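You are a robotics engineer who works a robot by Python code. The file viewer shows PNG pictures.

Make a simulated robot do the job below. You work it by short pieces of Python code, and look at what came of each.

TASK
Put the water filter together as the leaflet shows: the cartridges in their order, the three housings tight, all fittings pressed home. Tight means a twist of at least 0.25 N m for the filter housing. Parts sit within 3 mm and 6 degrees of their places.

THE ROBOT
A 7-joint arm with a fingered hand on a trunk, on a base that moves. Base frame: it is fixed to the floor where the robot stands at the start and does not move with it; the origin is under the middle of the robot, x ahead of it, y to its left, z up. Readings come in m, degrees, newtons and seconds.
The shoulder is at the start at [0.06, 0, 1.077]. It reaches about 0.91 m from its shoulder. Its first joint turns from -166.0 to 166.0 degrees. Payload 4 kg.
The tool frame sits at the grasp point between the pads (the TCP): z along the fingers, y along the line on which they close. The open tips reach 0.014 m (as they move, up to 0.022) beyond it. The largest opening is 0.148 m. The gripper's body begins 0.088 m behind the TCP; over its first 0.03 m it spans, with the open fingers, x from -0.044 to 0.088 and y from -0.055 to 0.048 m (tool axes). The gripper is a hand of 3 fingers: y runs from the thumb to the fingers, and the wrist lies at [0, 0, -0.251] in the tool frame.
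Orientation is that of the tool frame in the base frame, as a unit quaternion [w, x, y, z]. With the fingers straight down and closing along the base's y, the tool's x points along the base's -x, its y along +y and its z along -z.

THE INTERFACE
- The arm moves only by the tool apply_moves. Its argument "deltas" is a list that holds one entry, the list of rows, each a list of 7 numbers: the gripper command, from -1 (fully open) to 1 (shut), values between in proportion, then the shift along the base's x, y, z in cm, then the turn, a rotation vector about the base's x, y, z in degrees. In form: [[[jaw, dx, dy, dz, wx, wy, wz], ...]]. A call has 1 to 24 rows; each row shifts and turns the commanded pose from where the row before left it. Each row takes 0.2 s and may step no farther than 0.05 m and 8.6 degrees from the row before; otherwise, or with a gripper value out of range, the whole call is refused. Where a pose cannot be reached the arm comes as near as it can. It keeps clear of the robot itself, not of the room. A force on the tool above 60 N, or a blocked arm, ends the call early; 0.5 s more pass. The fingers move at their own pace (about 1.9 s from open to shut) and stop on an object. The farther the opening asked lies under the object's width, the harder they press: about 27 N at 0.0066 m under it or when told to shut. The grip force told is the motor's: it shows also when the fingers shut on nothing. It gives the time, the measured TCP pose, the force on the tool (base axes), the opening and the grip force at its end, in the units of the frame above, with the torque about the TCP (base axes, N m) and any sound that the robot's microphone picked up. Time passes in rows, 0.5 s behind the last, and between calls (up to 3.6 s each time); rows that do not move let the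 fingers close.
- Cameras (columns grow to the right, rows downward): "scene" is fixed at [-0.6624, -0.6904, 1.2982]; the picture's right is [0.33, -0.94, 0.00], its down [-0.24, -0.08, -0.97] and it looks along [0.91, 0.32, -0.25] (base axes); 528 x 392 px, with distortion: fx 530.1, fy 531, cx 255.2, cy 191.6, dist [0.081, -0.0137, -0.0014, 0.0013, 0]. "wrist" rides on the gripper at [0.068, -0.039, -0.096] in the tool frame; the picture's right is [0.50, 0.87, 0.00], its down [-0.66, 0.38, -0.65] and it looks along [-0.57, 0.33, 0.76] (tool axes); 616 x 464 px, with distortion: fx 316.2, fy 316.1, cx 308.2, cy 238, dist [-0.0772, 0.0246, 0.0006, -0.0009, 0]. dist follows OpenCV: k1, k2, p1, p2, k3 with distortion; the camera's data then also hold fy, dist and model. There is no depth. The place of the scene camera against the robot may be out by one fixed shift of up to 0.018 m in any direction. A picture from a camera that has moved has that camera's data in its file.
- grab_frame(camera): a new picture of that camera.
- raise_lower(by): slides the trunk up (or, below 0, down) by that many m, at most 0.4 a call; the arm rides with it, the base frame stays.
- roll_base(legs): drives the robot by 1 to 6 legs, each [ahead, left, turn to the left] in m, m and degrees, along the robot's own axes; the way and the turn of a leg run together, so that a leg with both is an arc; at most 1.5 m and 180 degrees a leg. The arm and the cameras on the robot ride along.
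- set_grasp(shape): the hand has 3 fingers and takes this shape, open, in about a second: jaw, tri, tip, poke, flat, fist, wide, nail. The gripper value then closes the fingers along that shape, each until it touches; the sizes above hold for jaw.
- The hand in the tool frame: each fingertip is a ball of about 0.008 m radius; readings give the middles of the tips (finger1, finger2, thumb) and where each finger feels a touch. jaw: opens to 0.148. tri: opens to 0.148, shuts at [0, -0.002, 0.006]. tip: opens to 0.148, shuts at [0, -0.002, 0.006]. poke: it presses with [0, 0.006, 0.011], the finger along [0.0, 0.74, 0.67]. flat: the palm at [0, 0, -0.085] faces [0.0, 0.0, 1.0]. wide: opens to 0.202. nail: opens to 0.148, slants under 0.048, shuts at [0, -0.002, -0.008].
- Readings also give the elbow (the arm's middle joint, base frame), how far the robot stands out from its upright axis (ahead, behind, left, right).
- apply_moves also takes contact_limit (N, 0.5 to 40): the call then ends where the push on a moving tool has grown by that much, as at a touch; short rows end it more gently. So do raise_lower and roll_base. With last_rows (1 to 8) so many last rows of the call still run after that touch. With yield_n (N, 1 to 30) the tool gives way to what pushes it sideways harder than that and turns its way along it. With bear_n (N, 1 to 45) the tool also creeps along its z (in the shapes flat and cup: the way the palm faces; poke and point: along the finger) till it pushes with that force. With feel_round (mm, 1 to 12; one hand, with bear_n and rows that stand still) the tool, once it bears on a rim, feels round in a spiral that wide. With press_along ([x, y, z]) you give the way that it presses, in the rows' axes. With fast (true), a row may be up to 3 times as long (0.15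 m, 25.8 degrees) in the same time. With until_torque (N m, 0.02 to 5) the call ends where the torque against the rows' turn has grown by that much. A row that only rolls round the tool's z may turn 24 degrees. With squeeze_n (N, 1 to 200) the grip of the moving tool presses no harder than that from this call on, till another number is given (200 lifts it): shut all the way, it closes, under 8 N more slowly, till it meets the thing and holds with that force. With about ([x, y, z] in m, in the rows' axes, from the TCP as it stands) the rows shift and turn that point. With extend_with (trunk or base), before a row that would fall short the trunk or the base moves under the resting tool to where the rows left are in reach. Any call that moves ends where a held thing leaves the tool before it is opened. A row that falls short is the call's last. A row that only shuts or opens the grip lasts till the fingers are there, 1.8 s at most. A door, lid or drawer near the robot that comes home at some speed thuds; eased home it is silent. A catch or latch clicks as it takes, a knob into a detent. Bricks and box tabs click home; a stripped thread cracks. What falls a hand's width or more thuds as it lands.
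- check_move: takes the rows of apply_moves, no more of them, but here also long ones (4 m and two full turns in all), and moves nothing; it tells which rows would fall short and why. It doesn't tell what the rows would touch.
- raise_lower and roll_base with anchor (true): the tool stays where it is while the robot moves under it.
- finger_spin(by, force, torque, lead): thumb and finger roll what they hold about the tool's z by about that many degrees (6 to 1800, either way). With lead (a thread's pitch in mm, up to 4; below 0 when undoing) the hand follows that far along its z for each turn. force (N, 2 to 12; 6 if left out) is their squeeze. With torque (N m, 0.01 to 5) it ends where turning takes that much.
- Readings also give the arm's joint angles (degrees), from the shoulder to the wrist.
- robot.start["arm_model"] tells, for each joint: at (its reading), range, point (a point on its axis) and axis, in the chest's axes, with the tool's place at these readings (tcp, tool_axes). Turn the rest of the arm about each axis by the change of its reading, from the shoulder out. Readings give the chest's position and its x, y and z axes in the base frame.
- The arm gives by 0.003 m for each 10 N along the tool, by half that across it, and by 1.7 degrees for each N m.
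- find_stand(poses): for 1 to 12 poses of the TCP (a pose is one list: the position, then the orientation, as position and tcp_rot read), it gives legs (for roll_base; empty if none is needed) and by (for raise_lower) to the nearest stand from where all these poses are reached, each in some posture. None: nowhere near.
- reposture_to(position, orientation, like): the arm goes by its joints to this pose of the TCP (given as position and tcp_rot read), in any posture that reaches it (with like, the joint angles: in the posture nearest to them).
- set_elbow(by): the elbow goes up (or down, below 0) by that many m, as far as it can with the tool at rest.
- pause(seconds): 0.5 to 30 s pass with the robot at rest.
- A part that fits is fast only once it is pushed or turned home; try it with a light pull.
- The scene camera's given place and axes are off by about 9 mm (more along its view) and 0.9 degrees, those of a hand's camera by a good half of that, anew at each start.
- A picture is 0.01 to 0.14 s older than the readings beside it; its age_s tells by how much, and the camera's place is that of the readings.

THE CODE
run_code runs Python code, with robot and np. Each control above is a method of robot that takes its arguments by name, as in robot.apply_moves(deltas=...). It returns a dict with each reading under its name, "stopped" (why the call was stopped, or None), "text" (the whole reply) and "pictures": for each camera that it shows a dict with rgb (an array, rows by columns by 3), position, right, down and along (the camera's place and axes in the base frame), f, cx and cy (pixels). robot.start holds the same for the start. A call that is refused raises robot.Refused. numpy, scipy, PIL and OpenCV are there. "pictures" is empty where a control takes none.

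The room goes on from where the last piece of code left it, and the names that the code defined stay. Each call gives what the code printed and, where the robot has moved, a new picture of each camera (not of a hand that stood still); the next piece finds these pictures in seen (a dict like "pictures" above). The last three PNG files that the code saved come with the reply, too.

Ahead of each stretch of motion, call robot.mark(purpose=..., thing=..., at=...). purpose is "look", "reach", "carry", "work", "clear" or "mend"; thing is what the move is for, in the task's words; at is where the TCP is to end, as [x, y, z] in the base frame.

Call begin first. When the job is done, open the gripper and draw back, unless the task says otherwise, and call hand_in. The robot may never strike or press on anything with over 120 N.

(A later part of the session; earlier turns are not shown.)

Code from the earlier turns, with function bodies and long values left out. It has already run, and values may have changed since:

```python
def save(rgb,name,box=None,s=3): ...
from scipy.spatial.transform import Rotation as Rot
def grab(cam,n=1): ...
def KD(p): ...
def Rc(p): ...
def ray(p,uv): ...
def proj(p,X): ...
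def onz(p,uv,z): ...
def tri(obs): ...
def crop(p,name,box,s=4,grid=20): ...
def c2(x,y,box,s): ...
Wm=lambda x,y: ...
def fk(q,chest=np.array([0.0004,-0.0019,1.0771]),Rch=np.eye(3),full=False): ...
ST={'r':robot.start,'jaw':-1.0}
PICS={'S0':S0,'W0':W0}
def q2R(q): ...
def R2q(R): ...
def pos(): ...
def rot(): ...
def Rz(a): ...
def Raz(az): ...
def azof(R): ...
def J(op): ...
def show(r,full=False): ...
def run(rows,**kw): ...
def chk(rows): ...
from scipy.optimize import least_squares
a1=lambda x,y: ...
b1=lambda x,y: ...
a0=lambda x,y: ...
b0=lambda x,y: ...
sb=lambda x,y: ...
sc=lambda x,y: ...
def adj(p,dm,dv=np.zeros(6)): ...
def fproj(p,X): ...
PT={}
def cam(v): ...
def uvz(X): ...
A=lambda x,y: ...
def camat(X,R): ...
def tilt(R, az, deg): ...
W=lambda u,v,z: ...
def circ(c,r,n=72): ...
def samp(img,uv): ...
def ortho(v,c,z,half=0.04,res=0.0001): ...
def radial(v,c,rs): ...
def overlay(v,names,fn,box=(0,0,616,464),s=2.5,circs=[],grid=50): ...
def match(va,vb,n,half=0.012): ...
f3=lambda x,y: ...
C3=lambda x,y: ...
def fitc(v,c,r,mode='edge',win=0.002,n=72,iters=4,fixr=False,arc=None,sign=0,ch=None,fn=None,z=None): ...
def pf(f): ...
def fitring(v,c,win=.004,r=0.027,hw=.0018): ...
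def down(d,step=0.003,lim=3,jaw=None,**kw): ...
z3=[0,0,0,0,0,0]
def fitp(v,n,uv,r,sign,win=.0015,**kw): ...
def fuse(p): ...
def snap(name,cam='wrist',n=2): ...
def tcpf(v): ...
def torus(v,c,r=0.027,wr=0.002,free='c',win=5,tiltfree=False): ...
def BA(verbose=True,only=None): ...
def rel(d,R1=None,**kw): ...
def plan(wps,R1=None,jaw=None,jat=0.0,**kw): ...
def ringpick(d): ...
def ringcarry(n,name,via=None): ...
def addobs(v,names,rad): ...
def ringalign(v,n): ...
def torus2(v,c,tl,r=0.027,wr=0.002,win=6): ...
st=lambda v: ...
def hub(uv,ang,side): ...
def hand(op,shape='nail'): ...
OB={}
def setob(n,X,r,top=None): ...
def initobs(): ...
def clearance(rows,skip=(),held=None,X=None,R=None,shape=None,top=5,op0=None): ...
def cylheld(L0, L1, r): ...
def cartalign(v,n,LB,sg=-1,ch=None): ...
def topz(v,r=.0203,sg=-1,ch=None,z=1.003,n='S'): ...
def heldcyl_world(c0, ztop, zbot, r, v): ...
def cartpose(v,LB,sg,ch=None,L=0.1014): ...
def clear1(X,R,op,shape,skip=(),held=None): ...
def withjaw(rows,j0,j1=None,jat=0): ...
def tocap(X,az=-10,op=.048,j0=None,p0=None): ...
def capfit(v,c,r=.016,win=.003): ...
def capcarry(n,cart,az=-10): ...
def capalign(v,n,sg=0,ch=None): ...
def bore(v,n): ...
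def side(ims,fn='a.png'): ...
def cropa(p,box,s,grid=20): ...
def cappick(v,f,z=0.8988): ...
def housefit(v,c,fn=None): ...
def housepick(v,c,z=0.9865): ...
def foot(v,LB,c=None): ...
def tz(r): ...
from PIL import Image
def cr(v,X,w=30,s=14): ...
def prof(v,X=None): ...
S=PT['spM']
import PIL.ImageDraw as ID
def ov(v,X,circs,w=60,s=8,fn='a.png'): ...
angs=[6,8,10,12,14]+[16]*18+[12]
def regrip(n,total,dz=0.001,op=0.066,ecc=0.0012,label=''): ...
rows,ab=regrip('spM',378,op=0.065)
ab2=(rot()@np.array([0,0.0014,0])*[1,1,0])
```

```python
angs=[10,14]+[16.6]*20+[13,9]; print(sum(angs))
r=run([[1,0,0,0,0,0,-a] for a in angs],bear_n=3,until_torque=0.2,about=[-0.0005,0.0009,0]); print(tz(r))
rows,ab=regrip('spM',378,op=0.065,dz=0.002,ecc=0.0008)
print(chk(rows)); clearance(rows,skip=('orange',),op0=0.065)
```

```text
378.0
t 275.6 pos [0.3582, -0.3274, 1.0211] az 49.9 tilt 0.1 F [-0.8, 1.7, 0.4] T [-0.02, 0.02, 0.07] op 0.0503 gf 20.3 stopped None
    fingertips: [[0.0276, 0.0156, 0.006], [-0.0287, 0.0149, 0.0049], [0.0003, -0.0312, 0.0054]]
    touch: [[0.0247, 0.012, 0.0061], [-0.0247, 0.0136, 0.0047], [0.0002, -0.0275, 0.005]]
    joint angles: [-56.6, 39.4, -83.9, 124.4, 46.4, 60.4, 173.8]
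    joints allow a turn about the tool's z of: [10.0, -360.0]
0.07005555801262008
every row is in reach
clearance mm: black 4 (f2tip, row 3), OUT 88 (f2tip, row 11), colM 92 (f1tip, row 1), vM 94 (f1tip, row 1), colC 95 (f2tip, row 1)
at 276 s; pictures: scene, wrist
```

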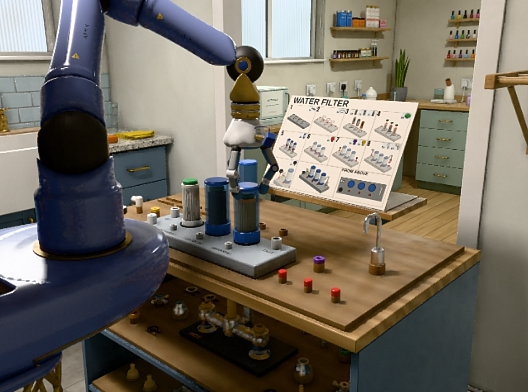

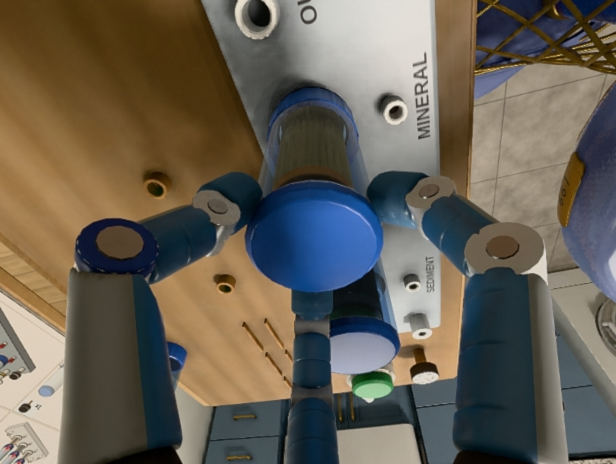

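```python
robot.mark(purpose='reach',thing='filter housing on MINERAL',at=[S[0],S[1],1.022])
rows,ab=regrip('spM',378+6,op=0.065,dz=0.0045,ecc=0.0005)
rows[-1][6]=6.0; rows[-1][3]=-0.3
print(chk(rows)); clearance(rows,skip=('orange',),op0=0.065)
r=run(rows,about=ab)
robot.mark(purpose='work',thing='filter housing on MINERAL',at=[S[0],S[1],1.019])
r=run([[1]+z3],squeeze_n=20)
print('axis-tcp',S[:2]-pos()[:2])
```

```text
every row is in reach
clearance mm: black 4 (f2tip, row 19), OUT 91 (f1tip, row 6), colM 92 (f1tip, row 1), vM 94 (f1tip, row 1), colC 95 (f2tip, row 1)
t 281.0 pos [0.3578, -0.3278, 1.0208] az 68.2 tilt 0.2 F [-0.4, 0.2, 0.3] T [-0.01, 0.02, 0.0] op 0.066 gf 0.1 stopped None
    fingertips: [[0.0353, 0.0209, 0.0063], [-0.0355, 0.0197, 0.0057], [-0.0002, -0.0403, 0.006]]
    joint angles: [-3.1, 11.1, -13.7, 124.3, 3.7, 45.1, -164.7]
    joints allow a turn about the tool's z of: [360.0, -10.0]
t 282.2 pos [0.3577, -0.3275, 1.0206] az 68.1 tilt 0.2 F [0.9, 0.4, -0.3] T [-0.02, -0.02, 0.02] op 0.051 gf 20.6 stopped None
    mean force: [-0.22, -0.11, 0.17]
    fingertips: [[0.0273, 0.016, 0.0057], [-0.0282, 0.0154, 0.0048], [0.0, -0.0329, 0.0052]]
    touch: [[0.023, 0.0129, 0.0059], [-0.0237, 0.0134, 0.0049], [0.0007, -0.0272, 0.0048]]
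    joint angles: [-3.1, 11.1, -13.7, 124.4, 3.8, 45.1, -164.6]
    joints allow a turn about the tool's z of: [360.0, -10.0]
axis-tcp [-0.0002  0.0014]
at 282 s; pictures: scene, wrist
```

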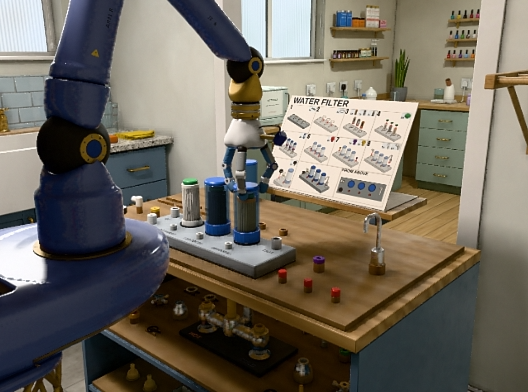

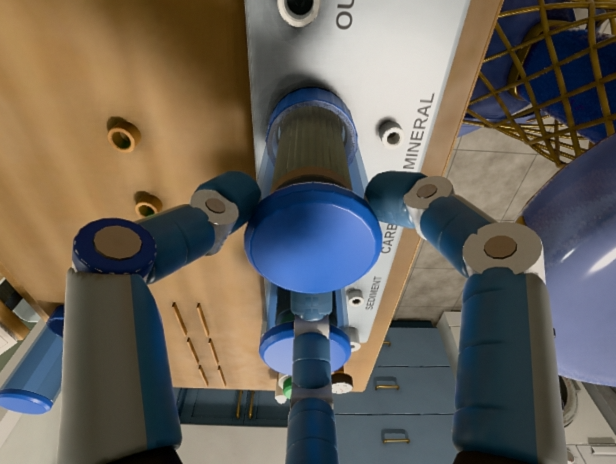

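```python
angs=[8]+[13]*17+[11,9,7,6,6,6]; print(sum(angs))
r=run([[1,0,0,0,0,0,-a] for a in angs],bear_n=3,until_torque=0.25,about=[-0.0003,0.001,0]); print(tz(r))
if not r['stopped']:
    ab=Rz(-274)@np.array([-0.0003,0.001,0])
    r=run([[1,0,0,0,0,0,-6]]*17,bear_n=3,until_torque=0.3,about=ab.tolist()); print(tz(r))
```

```text
274
t 287.4 pos [0.3576, -0.3252, 1.0178] az 154.0 tilt 0.1 F [2.9, -3.0, 1.5] T [-0.06, 0.0, 0.03] op 0.0523 gf 19.5 stopped None
    fingertips: [[0.0284, 0.0157, 0.0062], [-0.0267, 0.0167, 0.0049], [-0.0008, -0.0324, 0.0049]]
    touch: [[0.0245, 0.0141, 0.006], [-0.0231, 0.0148, 0.0052], [0.0004, -0.0275, 0.0047]]
    joint angles: [-37.5, 16.8, -52.4, 124.8, 18.4, 46.1, 96.0]
    joints allow a turn about the tool's z of: [120.0, -290.0]
0.027288160477876595
t 290.5 pos [0.3571, -0.3267, 1.0165] az 86.5 tilt 0.3 F [0.1, -1.3, 1.1] T [0.01, 0.02, 0.18] op 0.0524 gf 20.2 stopped stopped in row 13: the torque grew by the amount asked; the commanded pose is now the measured one
    fingertips: [[0.0286, 0.0136, 0.0049], [-0.0273, 0.0193, 0.0051], [-0.0008, -0.0324, 0.0049]]
    touch: [[0.025, 0.012, 0.0044], [-0.0225, 0.0162, 0.0057], [-0.0009, -0.0276, 0.0047]]
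    joint angles: [-48.5, 24.4, -67.6, 124.5, 29.9, 49.9, 152.5]
    joints allow a turn about the tool's z of: [50.0, -350.0]
    stopped in row 13: the torque grew by the amount asked; the commanded pose is now the measured one
0.18064138896460707
at 290 s; pictures: scene, wrist
```

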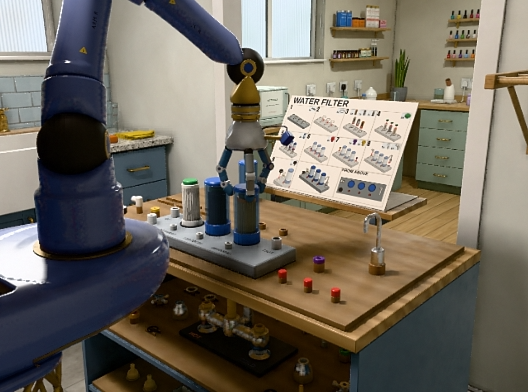

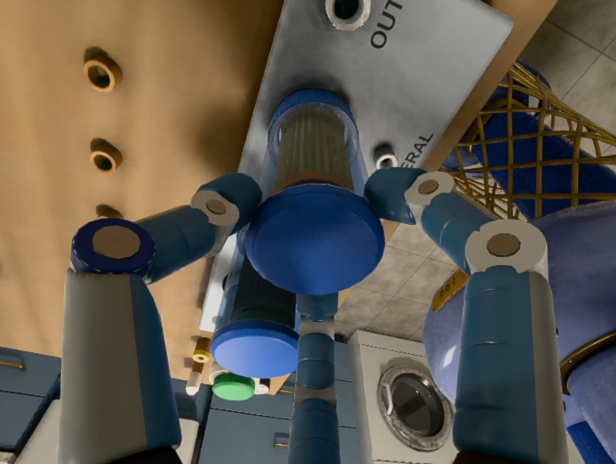

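```python
r=run([[1,0,0,0,0,0,-1.5]]*10,until_torque=0.21); print(tz(r))
```

```text
t 291.5 pos [0.3568, -0.3271, 1.0165] az 85.7 tilt 0.2 F [-1.6, -1.8, 1.9] T [0.0, 0.04, 0.39] op 0.0528 gf 20.2 stopped stopped in row 3: the torque grew by the amount asked; the commanded pose is now the measured one
    fingertips: [[0.0284, 0.0153, 0.0064], [-0.0269, 0.0186, 0.0048], [-0.0008, -0.0324, 0.0049]]
    touch: [[0.0235, 0.0128, 0.0047], [-0.0227, 0.0155, 0.0045], [-0.0007, -0.0273, 0.0045]]
    joint angles: [-48.5, 24.5, -67.8, 124.5, 30.0, 50.0, 153.1]
    joints allow a turn about the tool's z of: [50.0, -350.0]
    stopped in row 3: the torque grew by the amount asked; the commanded pose is now the measured one
0.3897082059784904
at 292 s; pictures: scene, wrist
```

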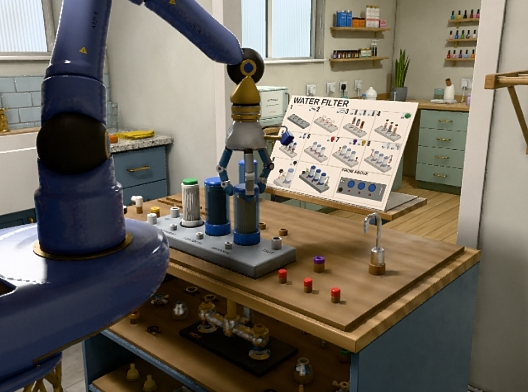

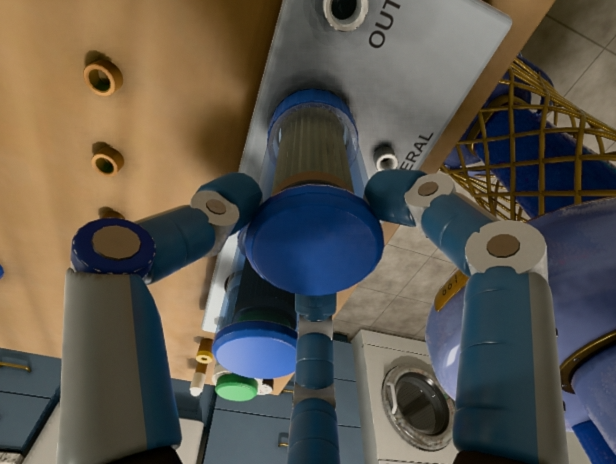

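```python
setob('orange',PT['spM'],0.029,1.024)
X0=pos(); jo=J(0.064); jo2=J(0.074)
H2=np.array([0.762,-0.189])
def rotrows(rows,R0,lean_az,lean,az0,daz,span=(0.05,1),lspan=(0.3,1),lean0=0):
    # fill in the turns: roll by daz about the hand's axis and lean on the way
    n=len(rows); wt=np.ones(n); wt[0]=wt[-1]=.35; wt[1]=wt[-2]=.75; f=np.r_[0,np.cumsum(wt)]/wt.sum()
    Rs=[tilt(Raz(az0+daz*np.clip((x-span[0])/(span[1]-span[0]),0,1)),lean_az,lean0+(lean-lean0)*np.clip((x-lspan[0])/(lspan[1]-lspan[0]),0,1)) for x in f]; Rs[0]=R0
    for i,r_ in enumerate(rows): r_[4:7]=np.degrees(Rot.from_matrix(Rs[i+1]@Rs[i].T).as_rotvec()).tolist()
    return rows
for lean in (12,13,14,15):
    Rg=tilt(Raz(-64),-4,lean); G=np.array([*H2,0.981])-Rg@[0,0,.0055]; Hv=G-Rg[:,2]*0.036
    rows=plan([[X0[0],X0[1],1.056],[0.45,-0.295,1.056],[0.70,-0.205,1.045],Hv],jaw=jo,v=0.035,rad=0.02,nmin=28)
    rows=withjaw(rotrows(rows,rot(),-4,lean,azof(rot()),296-azof(rot()),span=(0.03,1)),jo,jo2,0.3)
    m=[[jo]+np.sum(rows[i:i+2],0)[1:4].tolist()+np.degrees((Rot.from_rotvec(np.radians(rows[i+1][4:]))*Rot.from_rotvec(np.radians(rows[i][4:]))).as_rotvec()).tolist() for i in range(0,28,2)]
    print(lean,np.abs(np.linalg.norm(np.array(rows)[:,4:],axis=1)).max(),chk(m+[[jo,*((G-Hv)*100).tolist(),0,0,0]]))
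clearance(rows,op0=0.064)
```

```text
12 8.300988084535797 every row is in reach
13 8.305456039930561 every row is in reach
14 8.3102787336438 every row is in reach
15 8.315455548463971 every row is in reach
clearance mm: orange 1 (f2tip, row 1), black 8 (f2mid, row 1), h2 17 (thtip, row 28), white 84 (f2tip, row 10), colM 89 (f2tip, row 1)
at 292 s; pictures: scene, wrist
```

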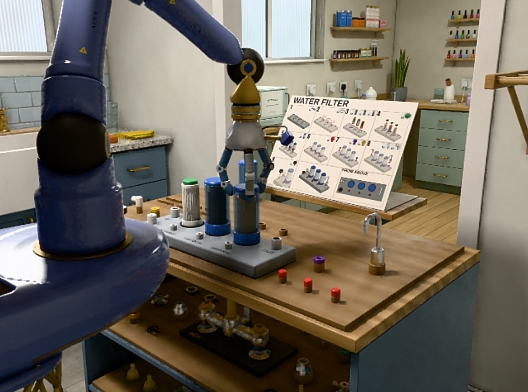

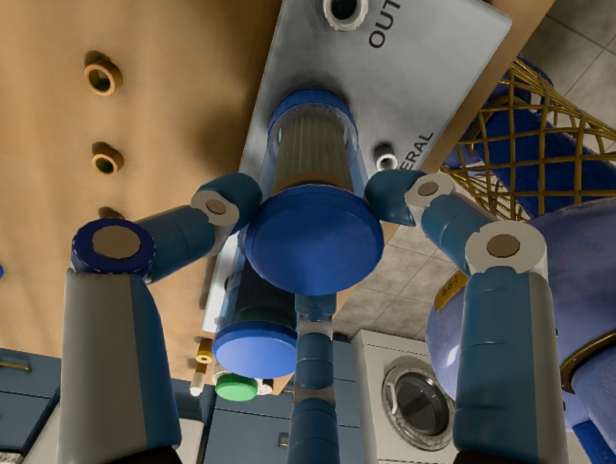

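```python
lean=14; jo=J(0.066)
Rg=tilt(Raz(-64),-4,lean); G=np.array([*H2,0.981])-Rg@[0,0,.0055]; Hv=G-Rg[:,2]*0.036
up=[[jo]+z3,[jo,0,0,0.8,0,0,1],[jo,0,0,1.6,0,0,4],[jo,0.2,0,1.4,0,0,8]]
X1=X0+[0.002,0,0.038]; R1=Rz(13)@rot()
rows=plan([[0.45,-0.295,1.057],[0.70,-0.205,1.045],Hv],jaw=jo,v=0.035,rad=0.03,nmin=24,p0=X1)
n=24; wt=np.ones(n); wt[0]=.8; wt[-1]=.5; f=np.r_[0,np.cumsum(wt)]/wt.sum(); a0=azof(R1)
Rs=[tilt(Raz(a0+(296-a0)*x),-4,lean*np.clip((x-.3)/.7,0,1)) for x in f]; Rs[0]=R1
for i,r_ in enumerate(rows): r_[4:7]=np.degrees(Rot.from_matrix(Rs[i+1]@Rs[i].T).as_rotvec()).tolist()
rows=withjaw(rows,jo,jo2,0.3); print(len(rows),np.linalg.norm(np.array(rows)[:,4:],axis=1).max())
clearance(up+rows,op0=0.066)
if np.linalg.norm(np.array(rows)[:,4:],axis=1).max()<8.6:
    robot.mark(purpose='clear',thing='filter housing on MINERAL',at=X1.tolist()); r=run(up)
    robot.mark(purpose='reach',thing='third filter housing',at=Hv.tolist()); r=run(rows)
    snap('W75'); t=tcpf('W75'); print(t,Hv)
    f,g=foot('W75',t[2]-0.8712,c=np.array([*H2,0]))
```

```text
24 8.511386443642207
clearance mm: orange 2 (f2tip, row 1), black 6 (f2mid, row 1), h2 17 (thtip, row 28), white 88 (f2tip, row 12), colM 88 (f2tip, row 1)
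t 294.2 pos [0.3596, -0.327, 1.0544] az 98.0 tilt 0.1 F [0.8, 0.5, -0.3] T [0.01, -0.01, -0.03] op 0.0659 gf 0.0 stopped None
    fingertips: [[0.0361, 0.0196, 0.0064], [-0.035, 0.0197, 0.0062], [0.0, -0.0417, 0.0063]]
    joint angles: [-52.7, 18.6, -70.8, 121.8, 21.8, 53.9, 148.2]
    joints allow a turn about the tool's z of: [70.0, -340.0]
t 299.4 pos [0.753, -0.1871, 1.0206] az -65.3 tilt 14.1 F [-0.7, 0.5, -0.4] T [0.0, 0.01, 0.02] op 0.0734 gf 0.1 stopped None
    fingertips: [[0.0385, 0.0217, 0.0057], [-0.0391, 0.0218, 0.0053], [0.0004, -0.0446, 0.0047]]
    joint angles: [-22.6, 59.5, -9.6, 42.2, 9.1, 64.7, -3.0]
    joints allow a turn about the tool's z of: [190.0, -180.0]
[ 0.7531 -0.1876  1.0197] [ 0.752  -0.1883  1.0213]
foot c [ 0.7621 -0.1892  0.8712] r 29.50 n 27 rms 0.14 uv [279.6  95.8] [ 0.009  -0.0016 -0.1485]
lid c [ 0.7618 -0.1889  0.9872] r 27.93 n 21 rms 0.08 uv [312.6 195.6] [ 0.0087 -0.0012 -0.0325]
at 299 s; pictures: scene, wrist
```

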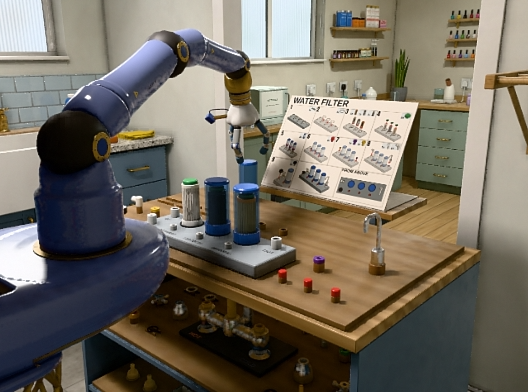

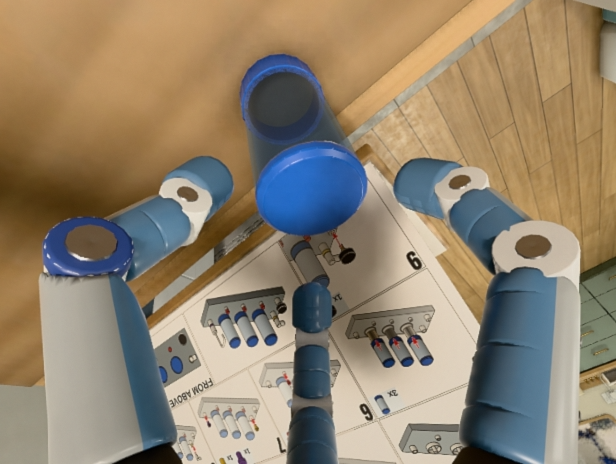

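```python
G=np.array([0.7619,-0.1890,0.9805])-PICS['W75']['Rt']@[0,0.0008,.0055]; d=(G-tcpf('W75'))*100; j=ST['jaw']; print(d)
robot.mark(purpose='reach',thing='third filter housing',at=G.tolist())
rows=[[j,d[0]*.45,d[1]*.6,d[2]*.35,0,0,0],[j,d[0]*.4,d[1]*.4,d[2]*.4,0,0,0],[j,d[0]*.15,0,d[2]*.25,0,0,0]]
print(chk(rows)); clearance(rows)
r=run(rows+[[j]+z3,[1]+z3],squeeze_n=20)
snap('W76'); t=tcpf('W76'); LB=t[2]-0.8712; print(t,LB)
f,g=foot('W76',LB,c=np.array([*H2,0]))
```

```text
[ 0.666  -0.1193 -3.4074]
every row is in reach
clearance mm: h2 5 (f2tip, row 3), leaflet 86 (f2tip, row 3), table 90 (thtip, row 3), white 221 (thprox, row 1), plate 222 (thmid, row 3)
t 302.6 pos [0.7596, -0.1901, 0.9871] az -65.7 tilt 14.1 F [0.8, -0.3, 0.6] T [-0.02, 0.04, 0.0] op 0.0511 gf 20.2 stopped None
    mean force: [-0.09, 0.17, 0.13]
    fingertips: [[0.0296, 0.0159, 0.0048], [-0.0299, 0.0172, 0.0053], [0.0002, -0.0317, 0.0048]]
    touch: [[0.024, 0.0147, 0.0036], [-0.0251, 0.0149, 0.0037], [-0.0009, -0.0258, 0.0058]]
    joint angles: [-22.3, 63.1, -9.3, 41.1, 9.2, 62.2, -2.9]
    joints allow a turn about the tool's z of: [190.0, -180.0]
[ 0.7596 -0.1892  0.987 ] 0.1158341329601762
foot c [ 0.7659 -0.1911  0.8712] r 29.50 n 28 rms 0.18 uv [282.7 115.6] [ 0.0063 -0.002  -0.1158]
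lid c [ 0.7677 -0.1961  0.9872] r 29.63 n 14 rms 0.09 uv [321.5 252.9] [ 0.008  -0.0069  0.0002]
at 303 s; pictures: scene, wrist
```

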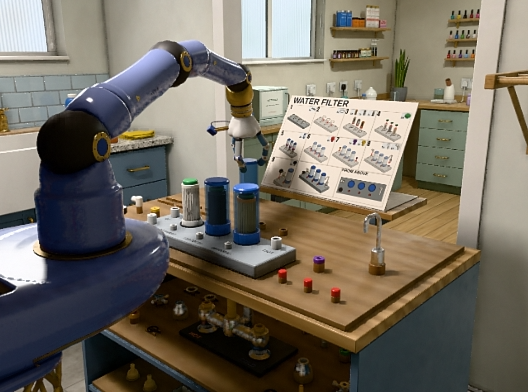

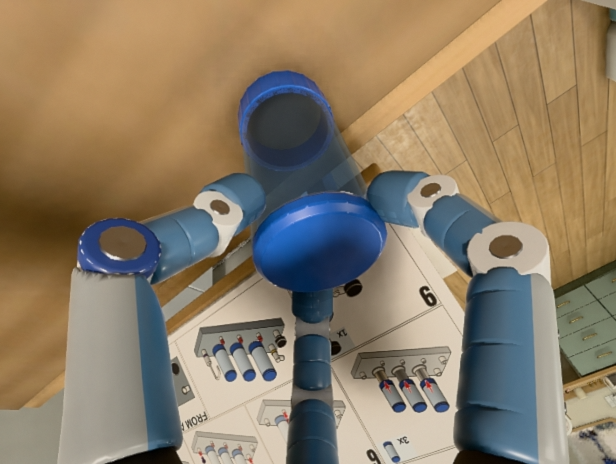

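```python
def hmodel(x):
    c=np.array(x[:3]); ax=np.array([x[3],x[4],1.]); ax/=np.linalg.norm(ax); e1=np.cross([0,1,0],ax); e1/=np.linalg.norm(e1); e2=np.cross(ax,e1)
    return lambda h,r,a:c+ax*h+r*(np.cos(a)[:,None]*e1+np.sin(a)[:,None]*e2)
def hdraw(v,x,fn,box=(200,30,420,320),s=4,HC=None):
    p=cam(v); im=Image.fromarray(np.clip(p.get('f32',p['rgb']),0,255).astype(np.uint8)).crop(box).resize(((box[2]-box[0])*s,(box[3]-box[1])*s),Image.BICUBIC); d=ID.Draw(im); M=hmodel(x)
    for h,r_ in (HC or [(0,.0295),(.022,.0295),(.112,.028),(.118,.028),(.120,.026)]):
        for u in fproj(p,M(h,r_,np.linspace(0,2*np.pi,60))):
            a,b=(u[0]-box[0]+.5)*s,(u[1]-box[1]+.5)*s; d.ellipse((a-1,b-1,a+1,b+1),fill='yellow')
    if fn: im.save(fn)
    return im
a=hdraw('W75',[0.762,-0.189,0.8712,0,0],None); b=hdraw('W76',[0.7659,-0.1911,0.8712,0,0],None)
im=Image.new('RGB',(a.width*2,a.height)); im.paste(a,(0,0)); im.paste(b,(a.width,0)); im.save('a.png')
```

```text
at 303 s; pictures: a.png
```

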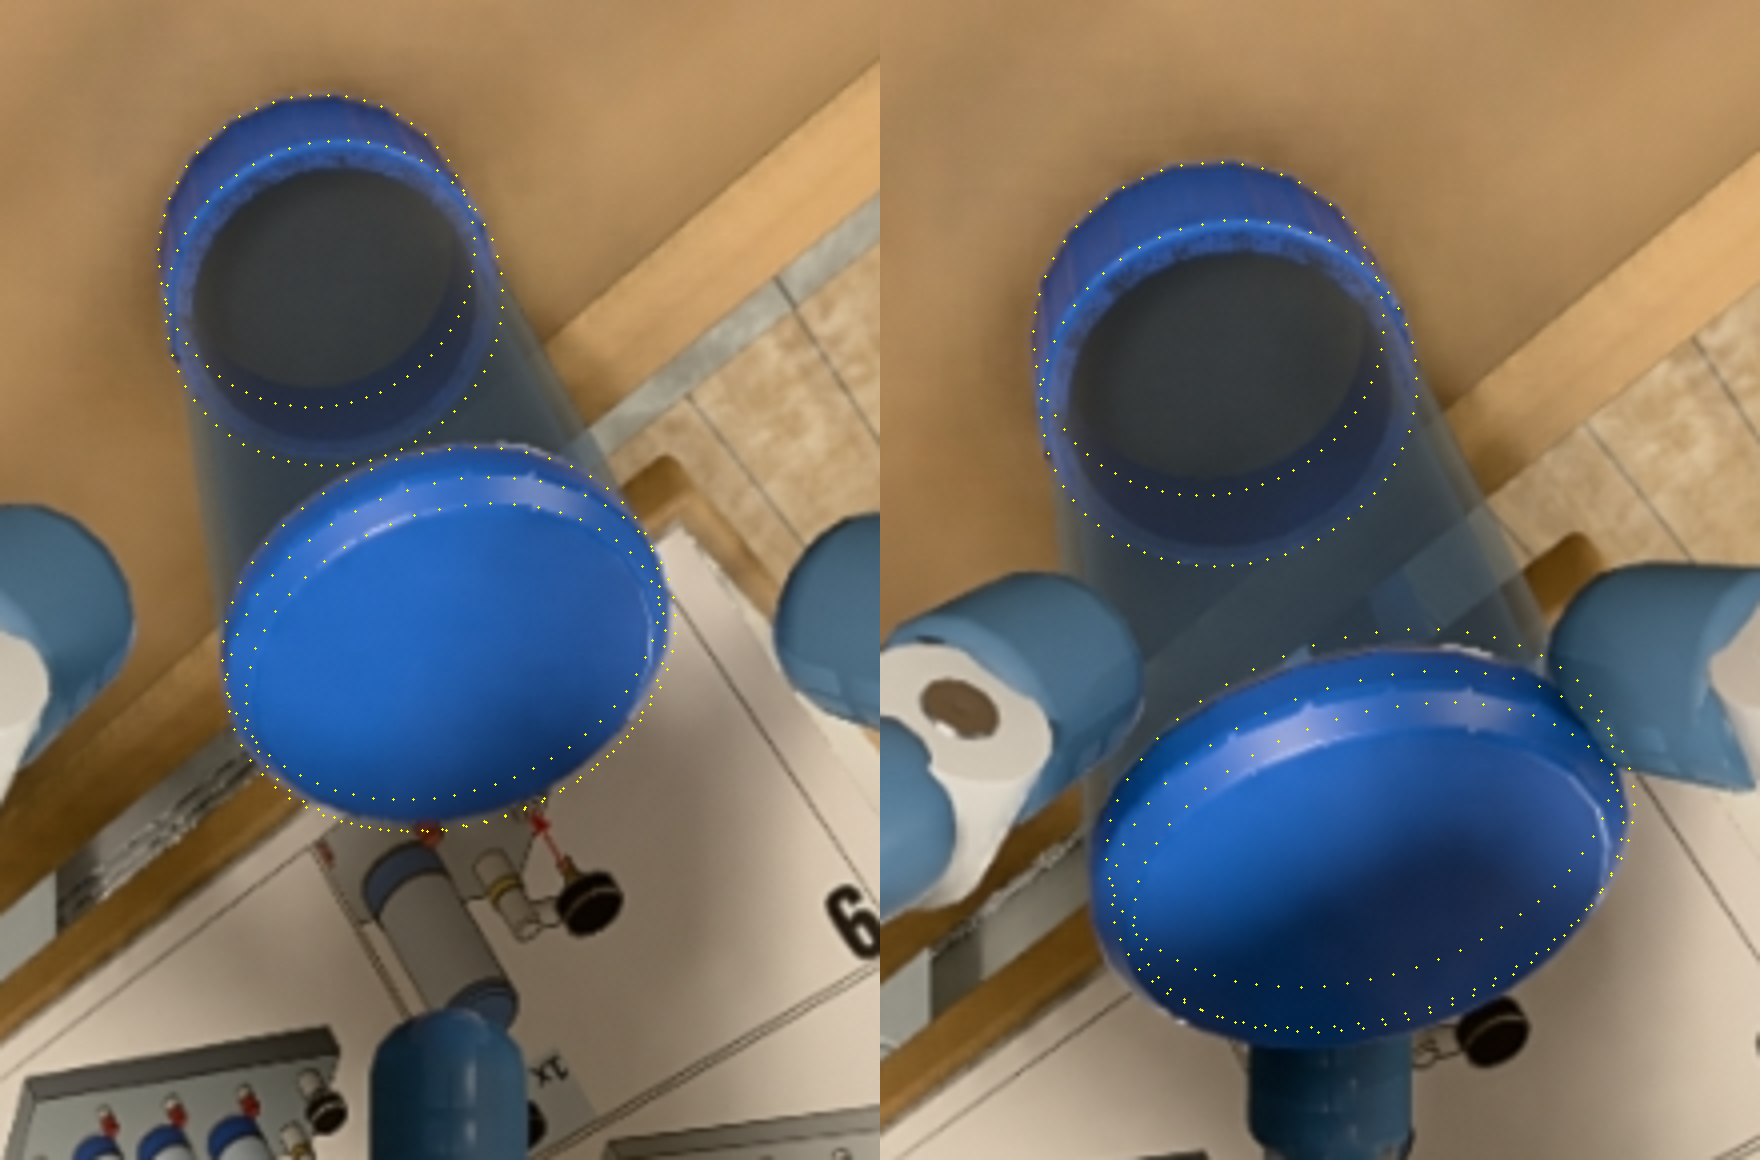

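```python
from scipy.spatial import ConvexHull
def hfit(v,x0,iters=5,verbose=True):
    p=cam(v); img=p.get('f32',p['rgb']).astype(float); x=np.array(x0,float)
    B=img[...,2]-0.5*img[...,0]-0.5*img[...,1]
    A=np.linspace(0,2*np.pi,72,endpoint=False)
    for it in range(iters):
        M=hmodel(x); items=[]
        for grp,circs in (('lid',[(.1122,.0280),(.1175,.0277)]),('foot',[(0.0,.0293),(.021,.0293)])):
            P=np.concatenate([np.c_[np.full(72,h),np.full(72,r_),A] for h,r_ in circs]); uv=np.concatenate([fproj(p,M(h,r_,A)) for h,r_ in circs])
            hv=ConvexHull(uv).vertices; cen=uv.mean(0)
            for i in hv:
                h,r_,a=P[i]; t=fproj(p,M(h,r_,np.array([a+.01])))[0]-uv[i]; nn=np.array([t[1],-t[0]]); nn/=np.linalg.norm(nn); nn*=np.sign(nn@(uv[i]-cen))
                if grp=='foot' and nn[1]>0.1: continue
                w=max(7*0.6**it,2); s=np.linspace(-w,w,41); q=uv[i]+s[:,None]*nn
                g=samp(B,q-nn*.7)-samp(B,q+nn*.7); k=g.argmax()
                if 0<k<40 and g[k]>8: items.append((h,r_,a,*q[k],*nn))
        I=np.array(items)
        def res(x):
            M=hmodel(x); uv=np.array([fproj(p,M(h,r_,np.array([a])))[0] for h,r_,a in I[:,:3]]); return ((uv-I[:,3:5])*I[:,5:7]).sum(1)
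        so=least_squares(res,x,loss='cauchy',f_scale=.3,x_scale=[.001,.001,.001,.01,.01]); x=so.x
    e=res(x); t=tcpf(v); ax=np.array([x[3],x[4],1]); ax/=np.linalg.norm(ax); top=x[:3]+ax*.12
    if verbose: print(v,'foot',np.round(x[:3],4),'top',np.round(top,4),'lean deg',np.round(np.degrees(x[3:]),1),'n',len(e),'med %.2f px'%np.median(np.abs(e)),'foot-tcp',np.round(x[:3]-t,4))
    return x
x=hfit('W75',[0.762,-0.189,0.8712,0,0]); x=hfit('W70',[0.6587,-0.370,0.8712,0,0]); x=hfit('W71',[0.660,-0.371,0.8712,0,0])
x=hfit('W73',[0.3588,-0.3274,0.926,0,0]); x=hfit('W74',[0.3575,-0.326,0.913,0,0]); x=hfit('W69',[0.3938,-0.2438,0.904,0,0]); x=hfit('W67',[0.3938,-0.2438,0.909,0,0])
x=hfit('W76',[0.7659,-0.1911,0.873,0,0]); hdraw('W76',x,'a.png')
```

```text
W75 foot [ 0.7622 -0.1893  0.8698] top [ 0.7624 -0.1897  0.9898] lean deg [ 0.1 -0.2] n 111 med 0.20 px foot-tcp [ 0.0091 -0.0017 -0.1499]
W70 foot [ 0.6586 -0.37    0.8704] top [ 0.6588 -0.3702  0.9904] lean deg [ 0.1 -0.1] n 112 med 0.20 px foot-tcp [ 0.0005  0.0011 -0.1506]
W71 foot [ 0.6599 -0.3707  0.8724] top [ 0.6606 -0.3704  0.9924] lean deg [0.3 0.1] n 107 med 0.28 px foot-tcp [ 0.0014 -0.0009 -0.1151]
W73 foot [ 0.3585 -0.3282  0.9278] top [ 0.3568 -0.3266  1.0478] lean deg [-0.8  0.7] n 97 med 0.21 px foot-tcp [ 0.0004  0.0007 -0.1144]
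W74 foot [ 0.3574 -0.3257  0.9143] top [ 0.3572 -0.3251  1.0343] lean deg [-0.1  0.3] n 97 med 0.27 px foot-tcp [-0.0011  0.0023 -0.1143]
W69 foot [ 0.3935 -0.2442  0.9055] top [ 0.3934 -0.2441  1.0255] lean deg [-0.1  0.1] n 107 med 0.29 px foot-tcp [-0.0015 -0.0007 -0.1108]
W67 foot [ 0.3935 -0.2433  0.911 ] top [ 0.3936 -0.2428  1.031 ] lean deg [0.1 0.3] n 105 med 0.30 px foot-tcp [-0.0017  0.0008 -0.1135]
W76 foot [ 0.765  -0.1898  0.875 ] top [ 0.7635 -0.1911  0.995 ] lean deg [-0.7 -0.6] n 105 med 0.30 px foot-tcp [ 0.0054 -0.0007 -0.112 ]
at 303 s; pictures: a.png
```

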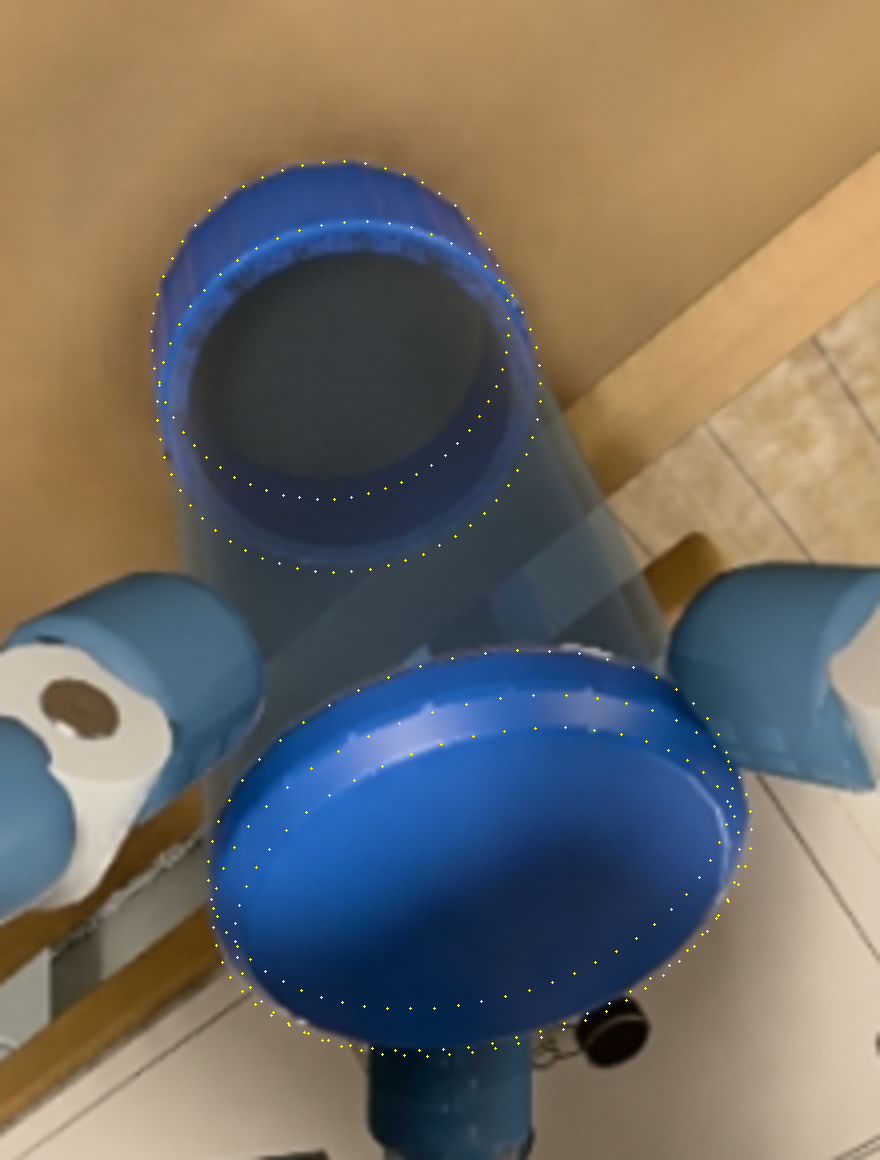

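```python
ST['ax']='spS'; OB.pop('h2',None); setob('orange',PT['spM'],0.029,1.026); setob('black',PT['spC'],0.029,1.026)
S=PT['spS']; X0=pos(); R0=rot(); t=tcpf('W76')
ax=np.array([x[3],x[4],1]); ax/=np.linalg.norm(ax); Rfix=Rot.from_rotvec(np.cross(ax,[0,0,1])).as_matrix()
turn=156
Rg=Rz(turn)@Rfix@R0; off=Rz(turn)@Rfix@(x[:3]-t); G=np.array([S[0],S[1],1.0235])-off; print(G)
rows=plan([[X0[0]-.008,X0[1],1.012],[0.65,-0.18,1.10],[0.53,-0.168,1.139],G],R1=Rg,jaw=1,w=8.4,v=0.035,rad=0.04,rotspan=(0.05,1))
print(len(rows),np.sum(rows,0),robot.check_move(deltas=[rows+[[1,0,0,-11,0,0,0]]])['text'])
held=heldcyl_world(x[:2],0.995,0.875,0.0295,'W76')
clearance(rows,held=held); clearance(rows+[[1,0,0,-11,0,0,0]],held=held,skip=('white','colS','plate'))
```

```text
[ 0.4332 -0.1647  1.1356]
22 [ 22.     -32.6369   2.5351  14.8488  -1.1545  -0.6371 155.9953] every row is in reach
fingertips at the last pose, as now bent (base frame): [[0.405, -0.181, 1.023], [0.432, -0.129, 1.024], [0.459, -0.178, 1.013]]
clearance mm: table 5 (held, row 1), white 13 (held, row 22), black 31 (held, row 22), leaflet 43 (held, row 1), IN 105 (held, row 20)
clearance mm: table 5 (held, row 1), vS 19 (held, row 23), black 19 (f1tip, row 23), IN 35 (held, row 23), colC 37 (held, row 23)
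at 303 s; pictures: scene, wrist
```

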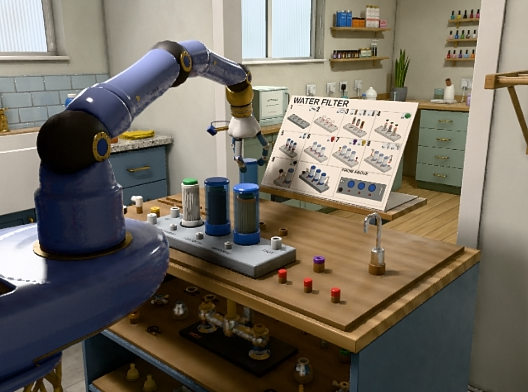

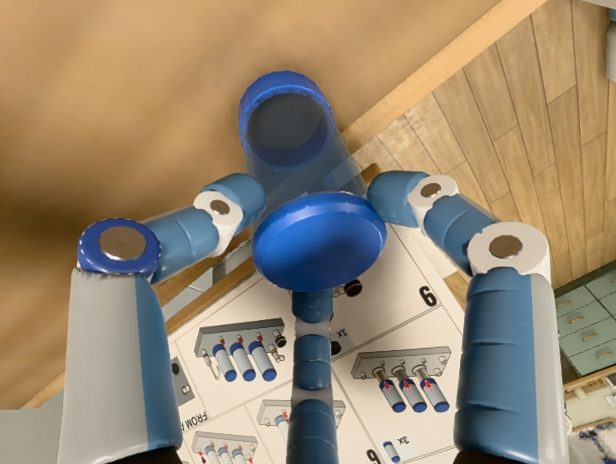

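```python
robot.mark(purpose='carry',thing='third filter housing',at=[S[0],S[1],1.026])
r=run(rows)
snap('W77'); t=tcpf('W77'); x=hfit('W77',[*(t+off),0,0]); print(S)
a=fitc('W77',PT['vS'],.0044,win=.002,sign=1); print('vS',None if a is None else (pf(a),np.round((a['c']-PT['vS'])*1000,1)))
a=fitc('W77',PT['vC'],.0044,win=.002,sign=1); print('vC',None if a is None else (pf(a),np.round((a['c']-PT['vC'])*1000,1)))
```

```text
t 307.5 pos [0.4349, -0.1654, 1.136] az 90.8 tilt 13.5 F [0.4, 0.2, -0.7] T [-0.03, 0.03, -0.03] op 0.0512 gf 19.9 stopped None
    fingertips: [[0.0296, 0.0159, 0.0048], [-0.0291, 0.0168, 0.0053], [0.0002, -0.0317, 0.0048]]
    touch: [[0.0242, 0.0149, 0.0045], [-0.0248, 0.0154, 0.0037], [-0.0011, -0.0267, 0.0063]]
    joint angles: [6.4, 14.6, 26.2, 99.1, -0.5, 79.9, -155.1]
    joints allow a turn about the tool's z of: [340.0, -20.0]
W77 foot [ 0.4285 -0.1618  1.0242] top [ 0.4303 -0.1621  1.1442] lean deg [ 0.9 -0.1] n 102 med 0.40 px foot-tcp [-0.005   0.0035 -0.1119]
[ 0.4303 -0.1614  0.9272]
vS ('c [ 0.3795 -0.14    0.9126] r 4.14 n 58 rms 0.22 uv [318.8  82.3]', array([ 0.7, -1.5,  0. ]))
vC None
at 307 s; pictures: scene, wrist
```

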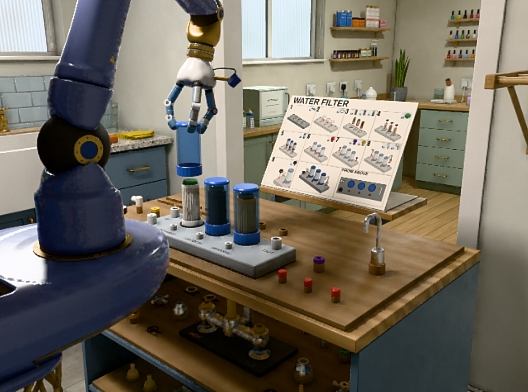

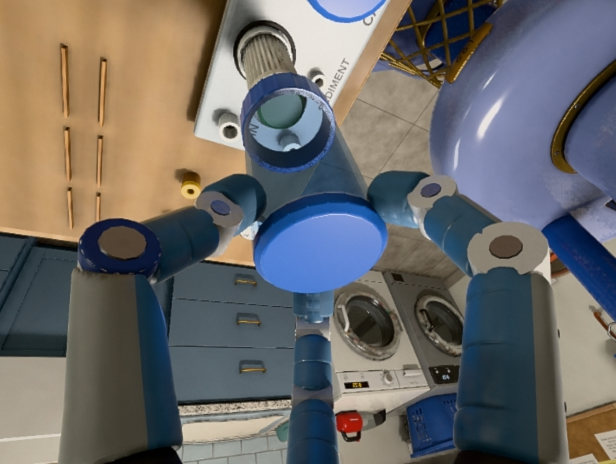

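```python
rows=[[1,0.04,-0.02,-0.6,0,-0.8,0],[1,0,0,-1.4,0,0,0],[1,0,0,-2.2,0,0,0],[1,0,0,-2.4,0,0,0],[1,0,0,-2.0,0,0,0],[1,0,0,-1.2,0,0,0]]
print(chk(rows))
r=run(rows)
snap('W78'); t=tcpf('W78'); x=hfit('W78',[*(t+[-0.0035,0.0035,-0.112]),0,0]); print(S)
for n,rr in (('vS',.0044),('vC',.0044),('IN',.0075)):
    a=fitc('W78',PT[n],rr,win=.002,sign=1); print(n,None if a is None else (pf(a),np.round((a['c']-PT[n])*1000,1)))
```

```text
every row is in reach
t 309.2 pos [0.4337, -0.1638, 1.036] az 91.0 tilt 12.9 F [0.2, -0.3, -1.4] T [-0.01, 0.03, -0.01] op 0.0505 gf 19.8 stopped None
    fingertips: [[0.0278, 0.0161, 0.0053], [-0.0291, 0.0168, 0.0053], [0.0002, -0.0317, 0.0048]]
    touch: [[0.0237, 0.0157, 0.0041], [-0.0254, 0.015, 0.0036], [-0.001, -0.0256, 0.0055]]
    joint angles: [5.6, 21.4, 25.4, 109.0, -3.2, 63.0, -154.1]
    joints allow a turn about the tool's z of: [360.0, -20.0]
W78 foot [ 0.4299 -0.1591  0.9244] top [ 0.4308 -0.1612  1.0444] lean deg [ 0.5 -1. ] n 102 med 0.32 px foot-tcp [-0.0039  0.005  -0.1116]
[ 0.4303 -0.1614  0.9272]
vS ('c [ 0.3799 -0.1393  0.9126] r 4.29 n 72 rms 0.14 uv [350.3 132.9]', array([ 1.1, -0.7,  0. ]))
vC None
IN ('c [ 0.389  -0.1516  0.9227] r 105.44 n 6 rms 0.31 uv [344.  125.1]', array([-80.3, -55.1,   0. ]))
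at 309 s; pictures: scene, wrist
```

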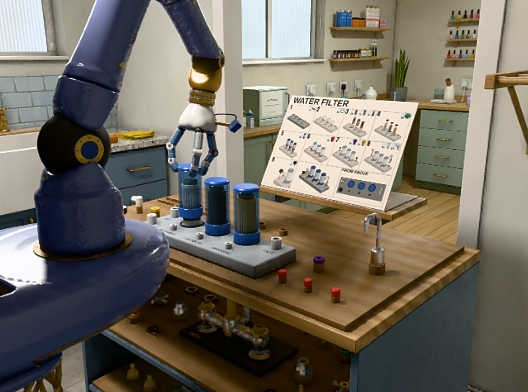

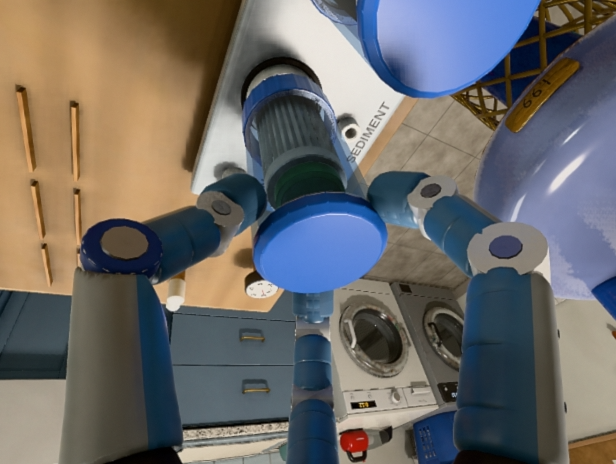

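```python
a=ov('W78',[S[0],S[1],0.93],[([S[0]+.001,S[1]-.0006,0.915],.024,'red'),([S[0]+.001,S[1]-.0006,0.902],.024,'red'),([S[0]+.001,S[1]-.0006,0.904],.0285,'yellow'),(x[:3],.0293,'lime')],w=70,s=7)
```

```text
at 309 s; pictures: a.png
```

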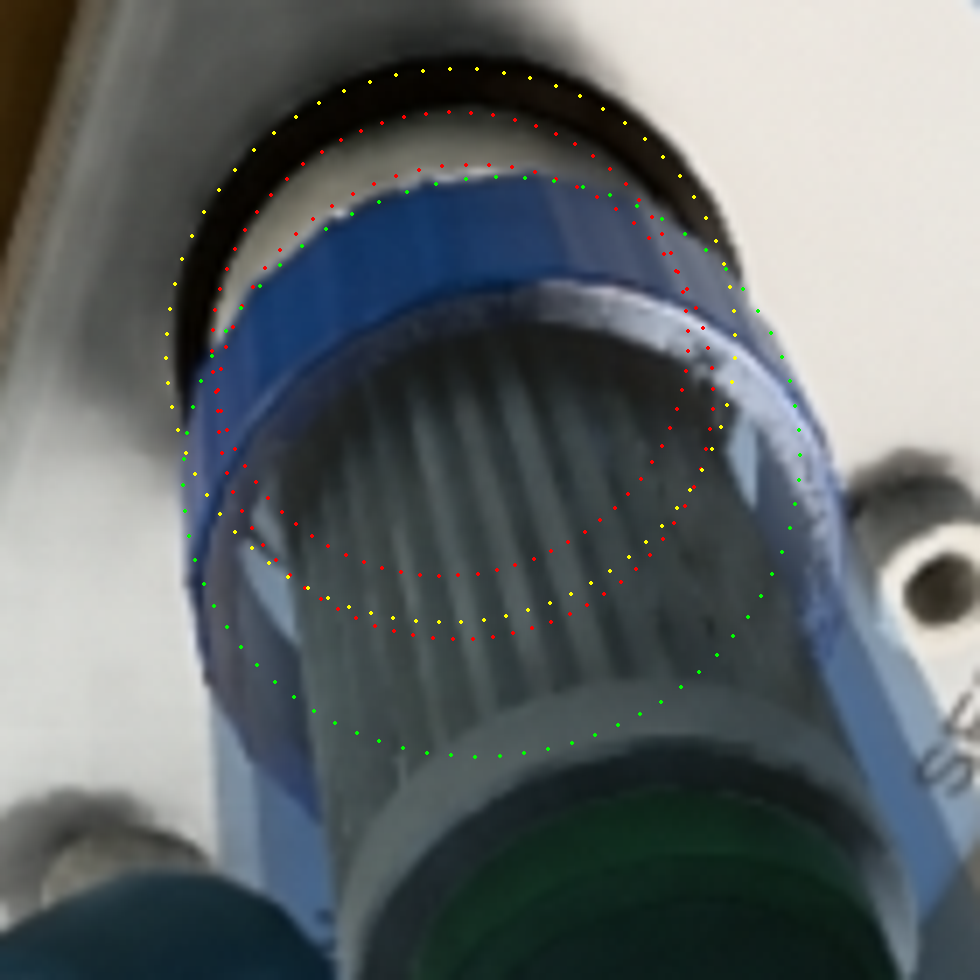

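```python
a=np.radians(-67); w=np.array([np.sin(a),-np.cos(a),0])*1.05
rows=[[1,0.04,-0.08,-0.2,*w.tolist()]]+[[1,0,0,-0.25,0,0,0]]*6
r=run(rows,contact_limit=5)
snap('W79'); t=tcpf('W79'); x=hfit('W79',[*(t+[-0.003,0.003,-0.112]),0,0]); print(S)
a=fitc('W79',PT['vS'],.0044,win=.002,sign=1); print(np.round((a['c']-PT['vS'])*1000,1))
```

```text
t 311.1 pos [0.4337, -0.1641, 1.0264] az 90.9 tilt 12.0 F [-0.1, 0.5, 0.4] T [0.04, -0.05, 0.0] op 0.0499 gf 20.0 stopped stopped in row 7: the force on the tool changed by as much as was asked; the commanded pose now lies on the row's line, as far along as the tool got
    fingertips: [[0.0278, 0.0169, 0.0049], [-0.0288, 0.0187, 0.0047], [0.0008, -0.0301, 0.0053]]
    touch: [[0.0248, 0.0163, 0.0036], [-0.0247, 0.0167, 0.0038], [-0.0006, -0.0252, 0.0064]]
    joint angles: [4.9, 22.1, 25.1, 110.0, -4.5, 60.8, -153.0]
    joints allow a turn about the tool's z of: [360.0, -70.0]
    stopped in row 7: the force on the tool changed by as much as was asked; the commanded pose now lies on the row's line, as far along as the tool got
W79 foot [ 0.4296 -0.1618  0.9145] top [ 0.4295 -0.1614  1.0345] lean deg [-0.1  0.2] n 103 med 0.33 px foot-tcp [-0.0037  0.0032 -0.1116]
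[ 0.4303 -0.1614  0.9272]
[-0.3 -0.4  0. ]
at 311 s; pictures: scene, wrist
```

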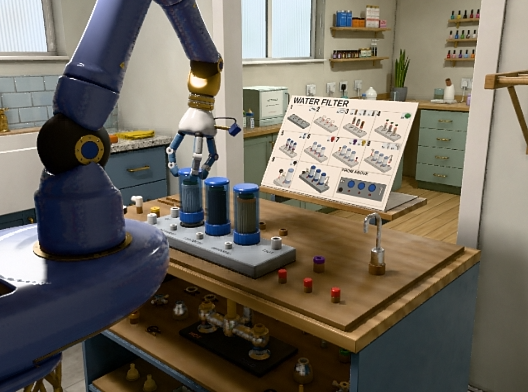

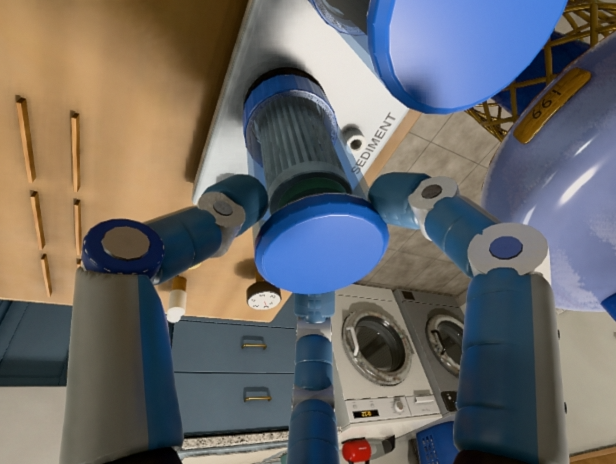

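```python
jo=J(0.068); X0=pos(); R0=rot()
Rg=Raz(101); G=np.array([S[0],S[1],1.0285])-Rg@[0,0.001,0]
rows=[[jo]+z3]+withjaw(plan([G],R1=Rg,w=7,nmin=3),jo)
print(np.round(rows,2),chk(rows)); clearance(rows,op0=0.068)
setob('white',S,0.028,1.0355); clearance(rows,op0=0.068)
robot.mark(purpose='reach',thing='filter housing on SEDIMENT',at=G.tolist())
r=run(rows)
snap('W80'); t=tcpf('W80'); x=hfit('W80',[S[0],S[1],0.9145,0,0]); print(S,t)
```

```text
[[ 0.08  0.    0.    0.    0.    0.    0.  ]
 [ 0.08 -0.04  0.04  0.04 -0.84 -1.82  1.59]
 [ 0.08 -0.08  0.08  0.07 -1.68 -3.65  3.18]
 [ 0.08 -0.08  0.08  0.07 -1.68 -3.65  3.18]
 [ 0.08 -0.04  0.04  0.04 -0.84 -1.82  1.59]] every row is in reach
clearance mm: black 12 (f1tip, row 5), white 15 (thtip, row 1), colS 90 (thtip, row 1), orange 93 (f1mid, row 5), IN 98 (f2tip, row 5)
clearance mm: white 3 (f2tip, row 1), black 12 (f1tip, row 5), colS 90 (thtip, row 1), orange 93 (f1mid, row 5), IN 98 (f2tip, row 5)
t 313.4 pos [0.4319, -0.1638, 1.0286] az 100.9 tilt 0.1 F [0.3, 0.2, -0.3] T [0.01, -0.02, 0.0] op 0.0682 gf 0.0 stopped None
    fingertips: [[0.0359, 0.021, 0.0061], [-0.0372, 0.0213, 0.0056], [0.0002, -0.0428, 0.0057]]
    joint angles: [5.0, 13.9, 26.9, 120.1, -8.3, 47.8, -157.5]
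    joints allow a turn about the tool's z of: [360.0, -60.0]
W80 foot [ 0.4299 -0.1629  0.9145] top [ 0.4298 -0.1624  1.0345] lean deg [-0.1  0.3] n 99 med 0.22 px foot-tcp [-0.0019  0.0014 -0.1141]
[ 0.4303 -0.1614  0.9272] [ 0.4318 -0.1643  1.0286]
at 313 s; pictures: scene, wrist
```

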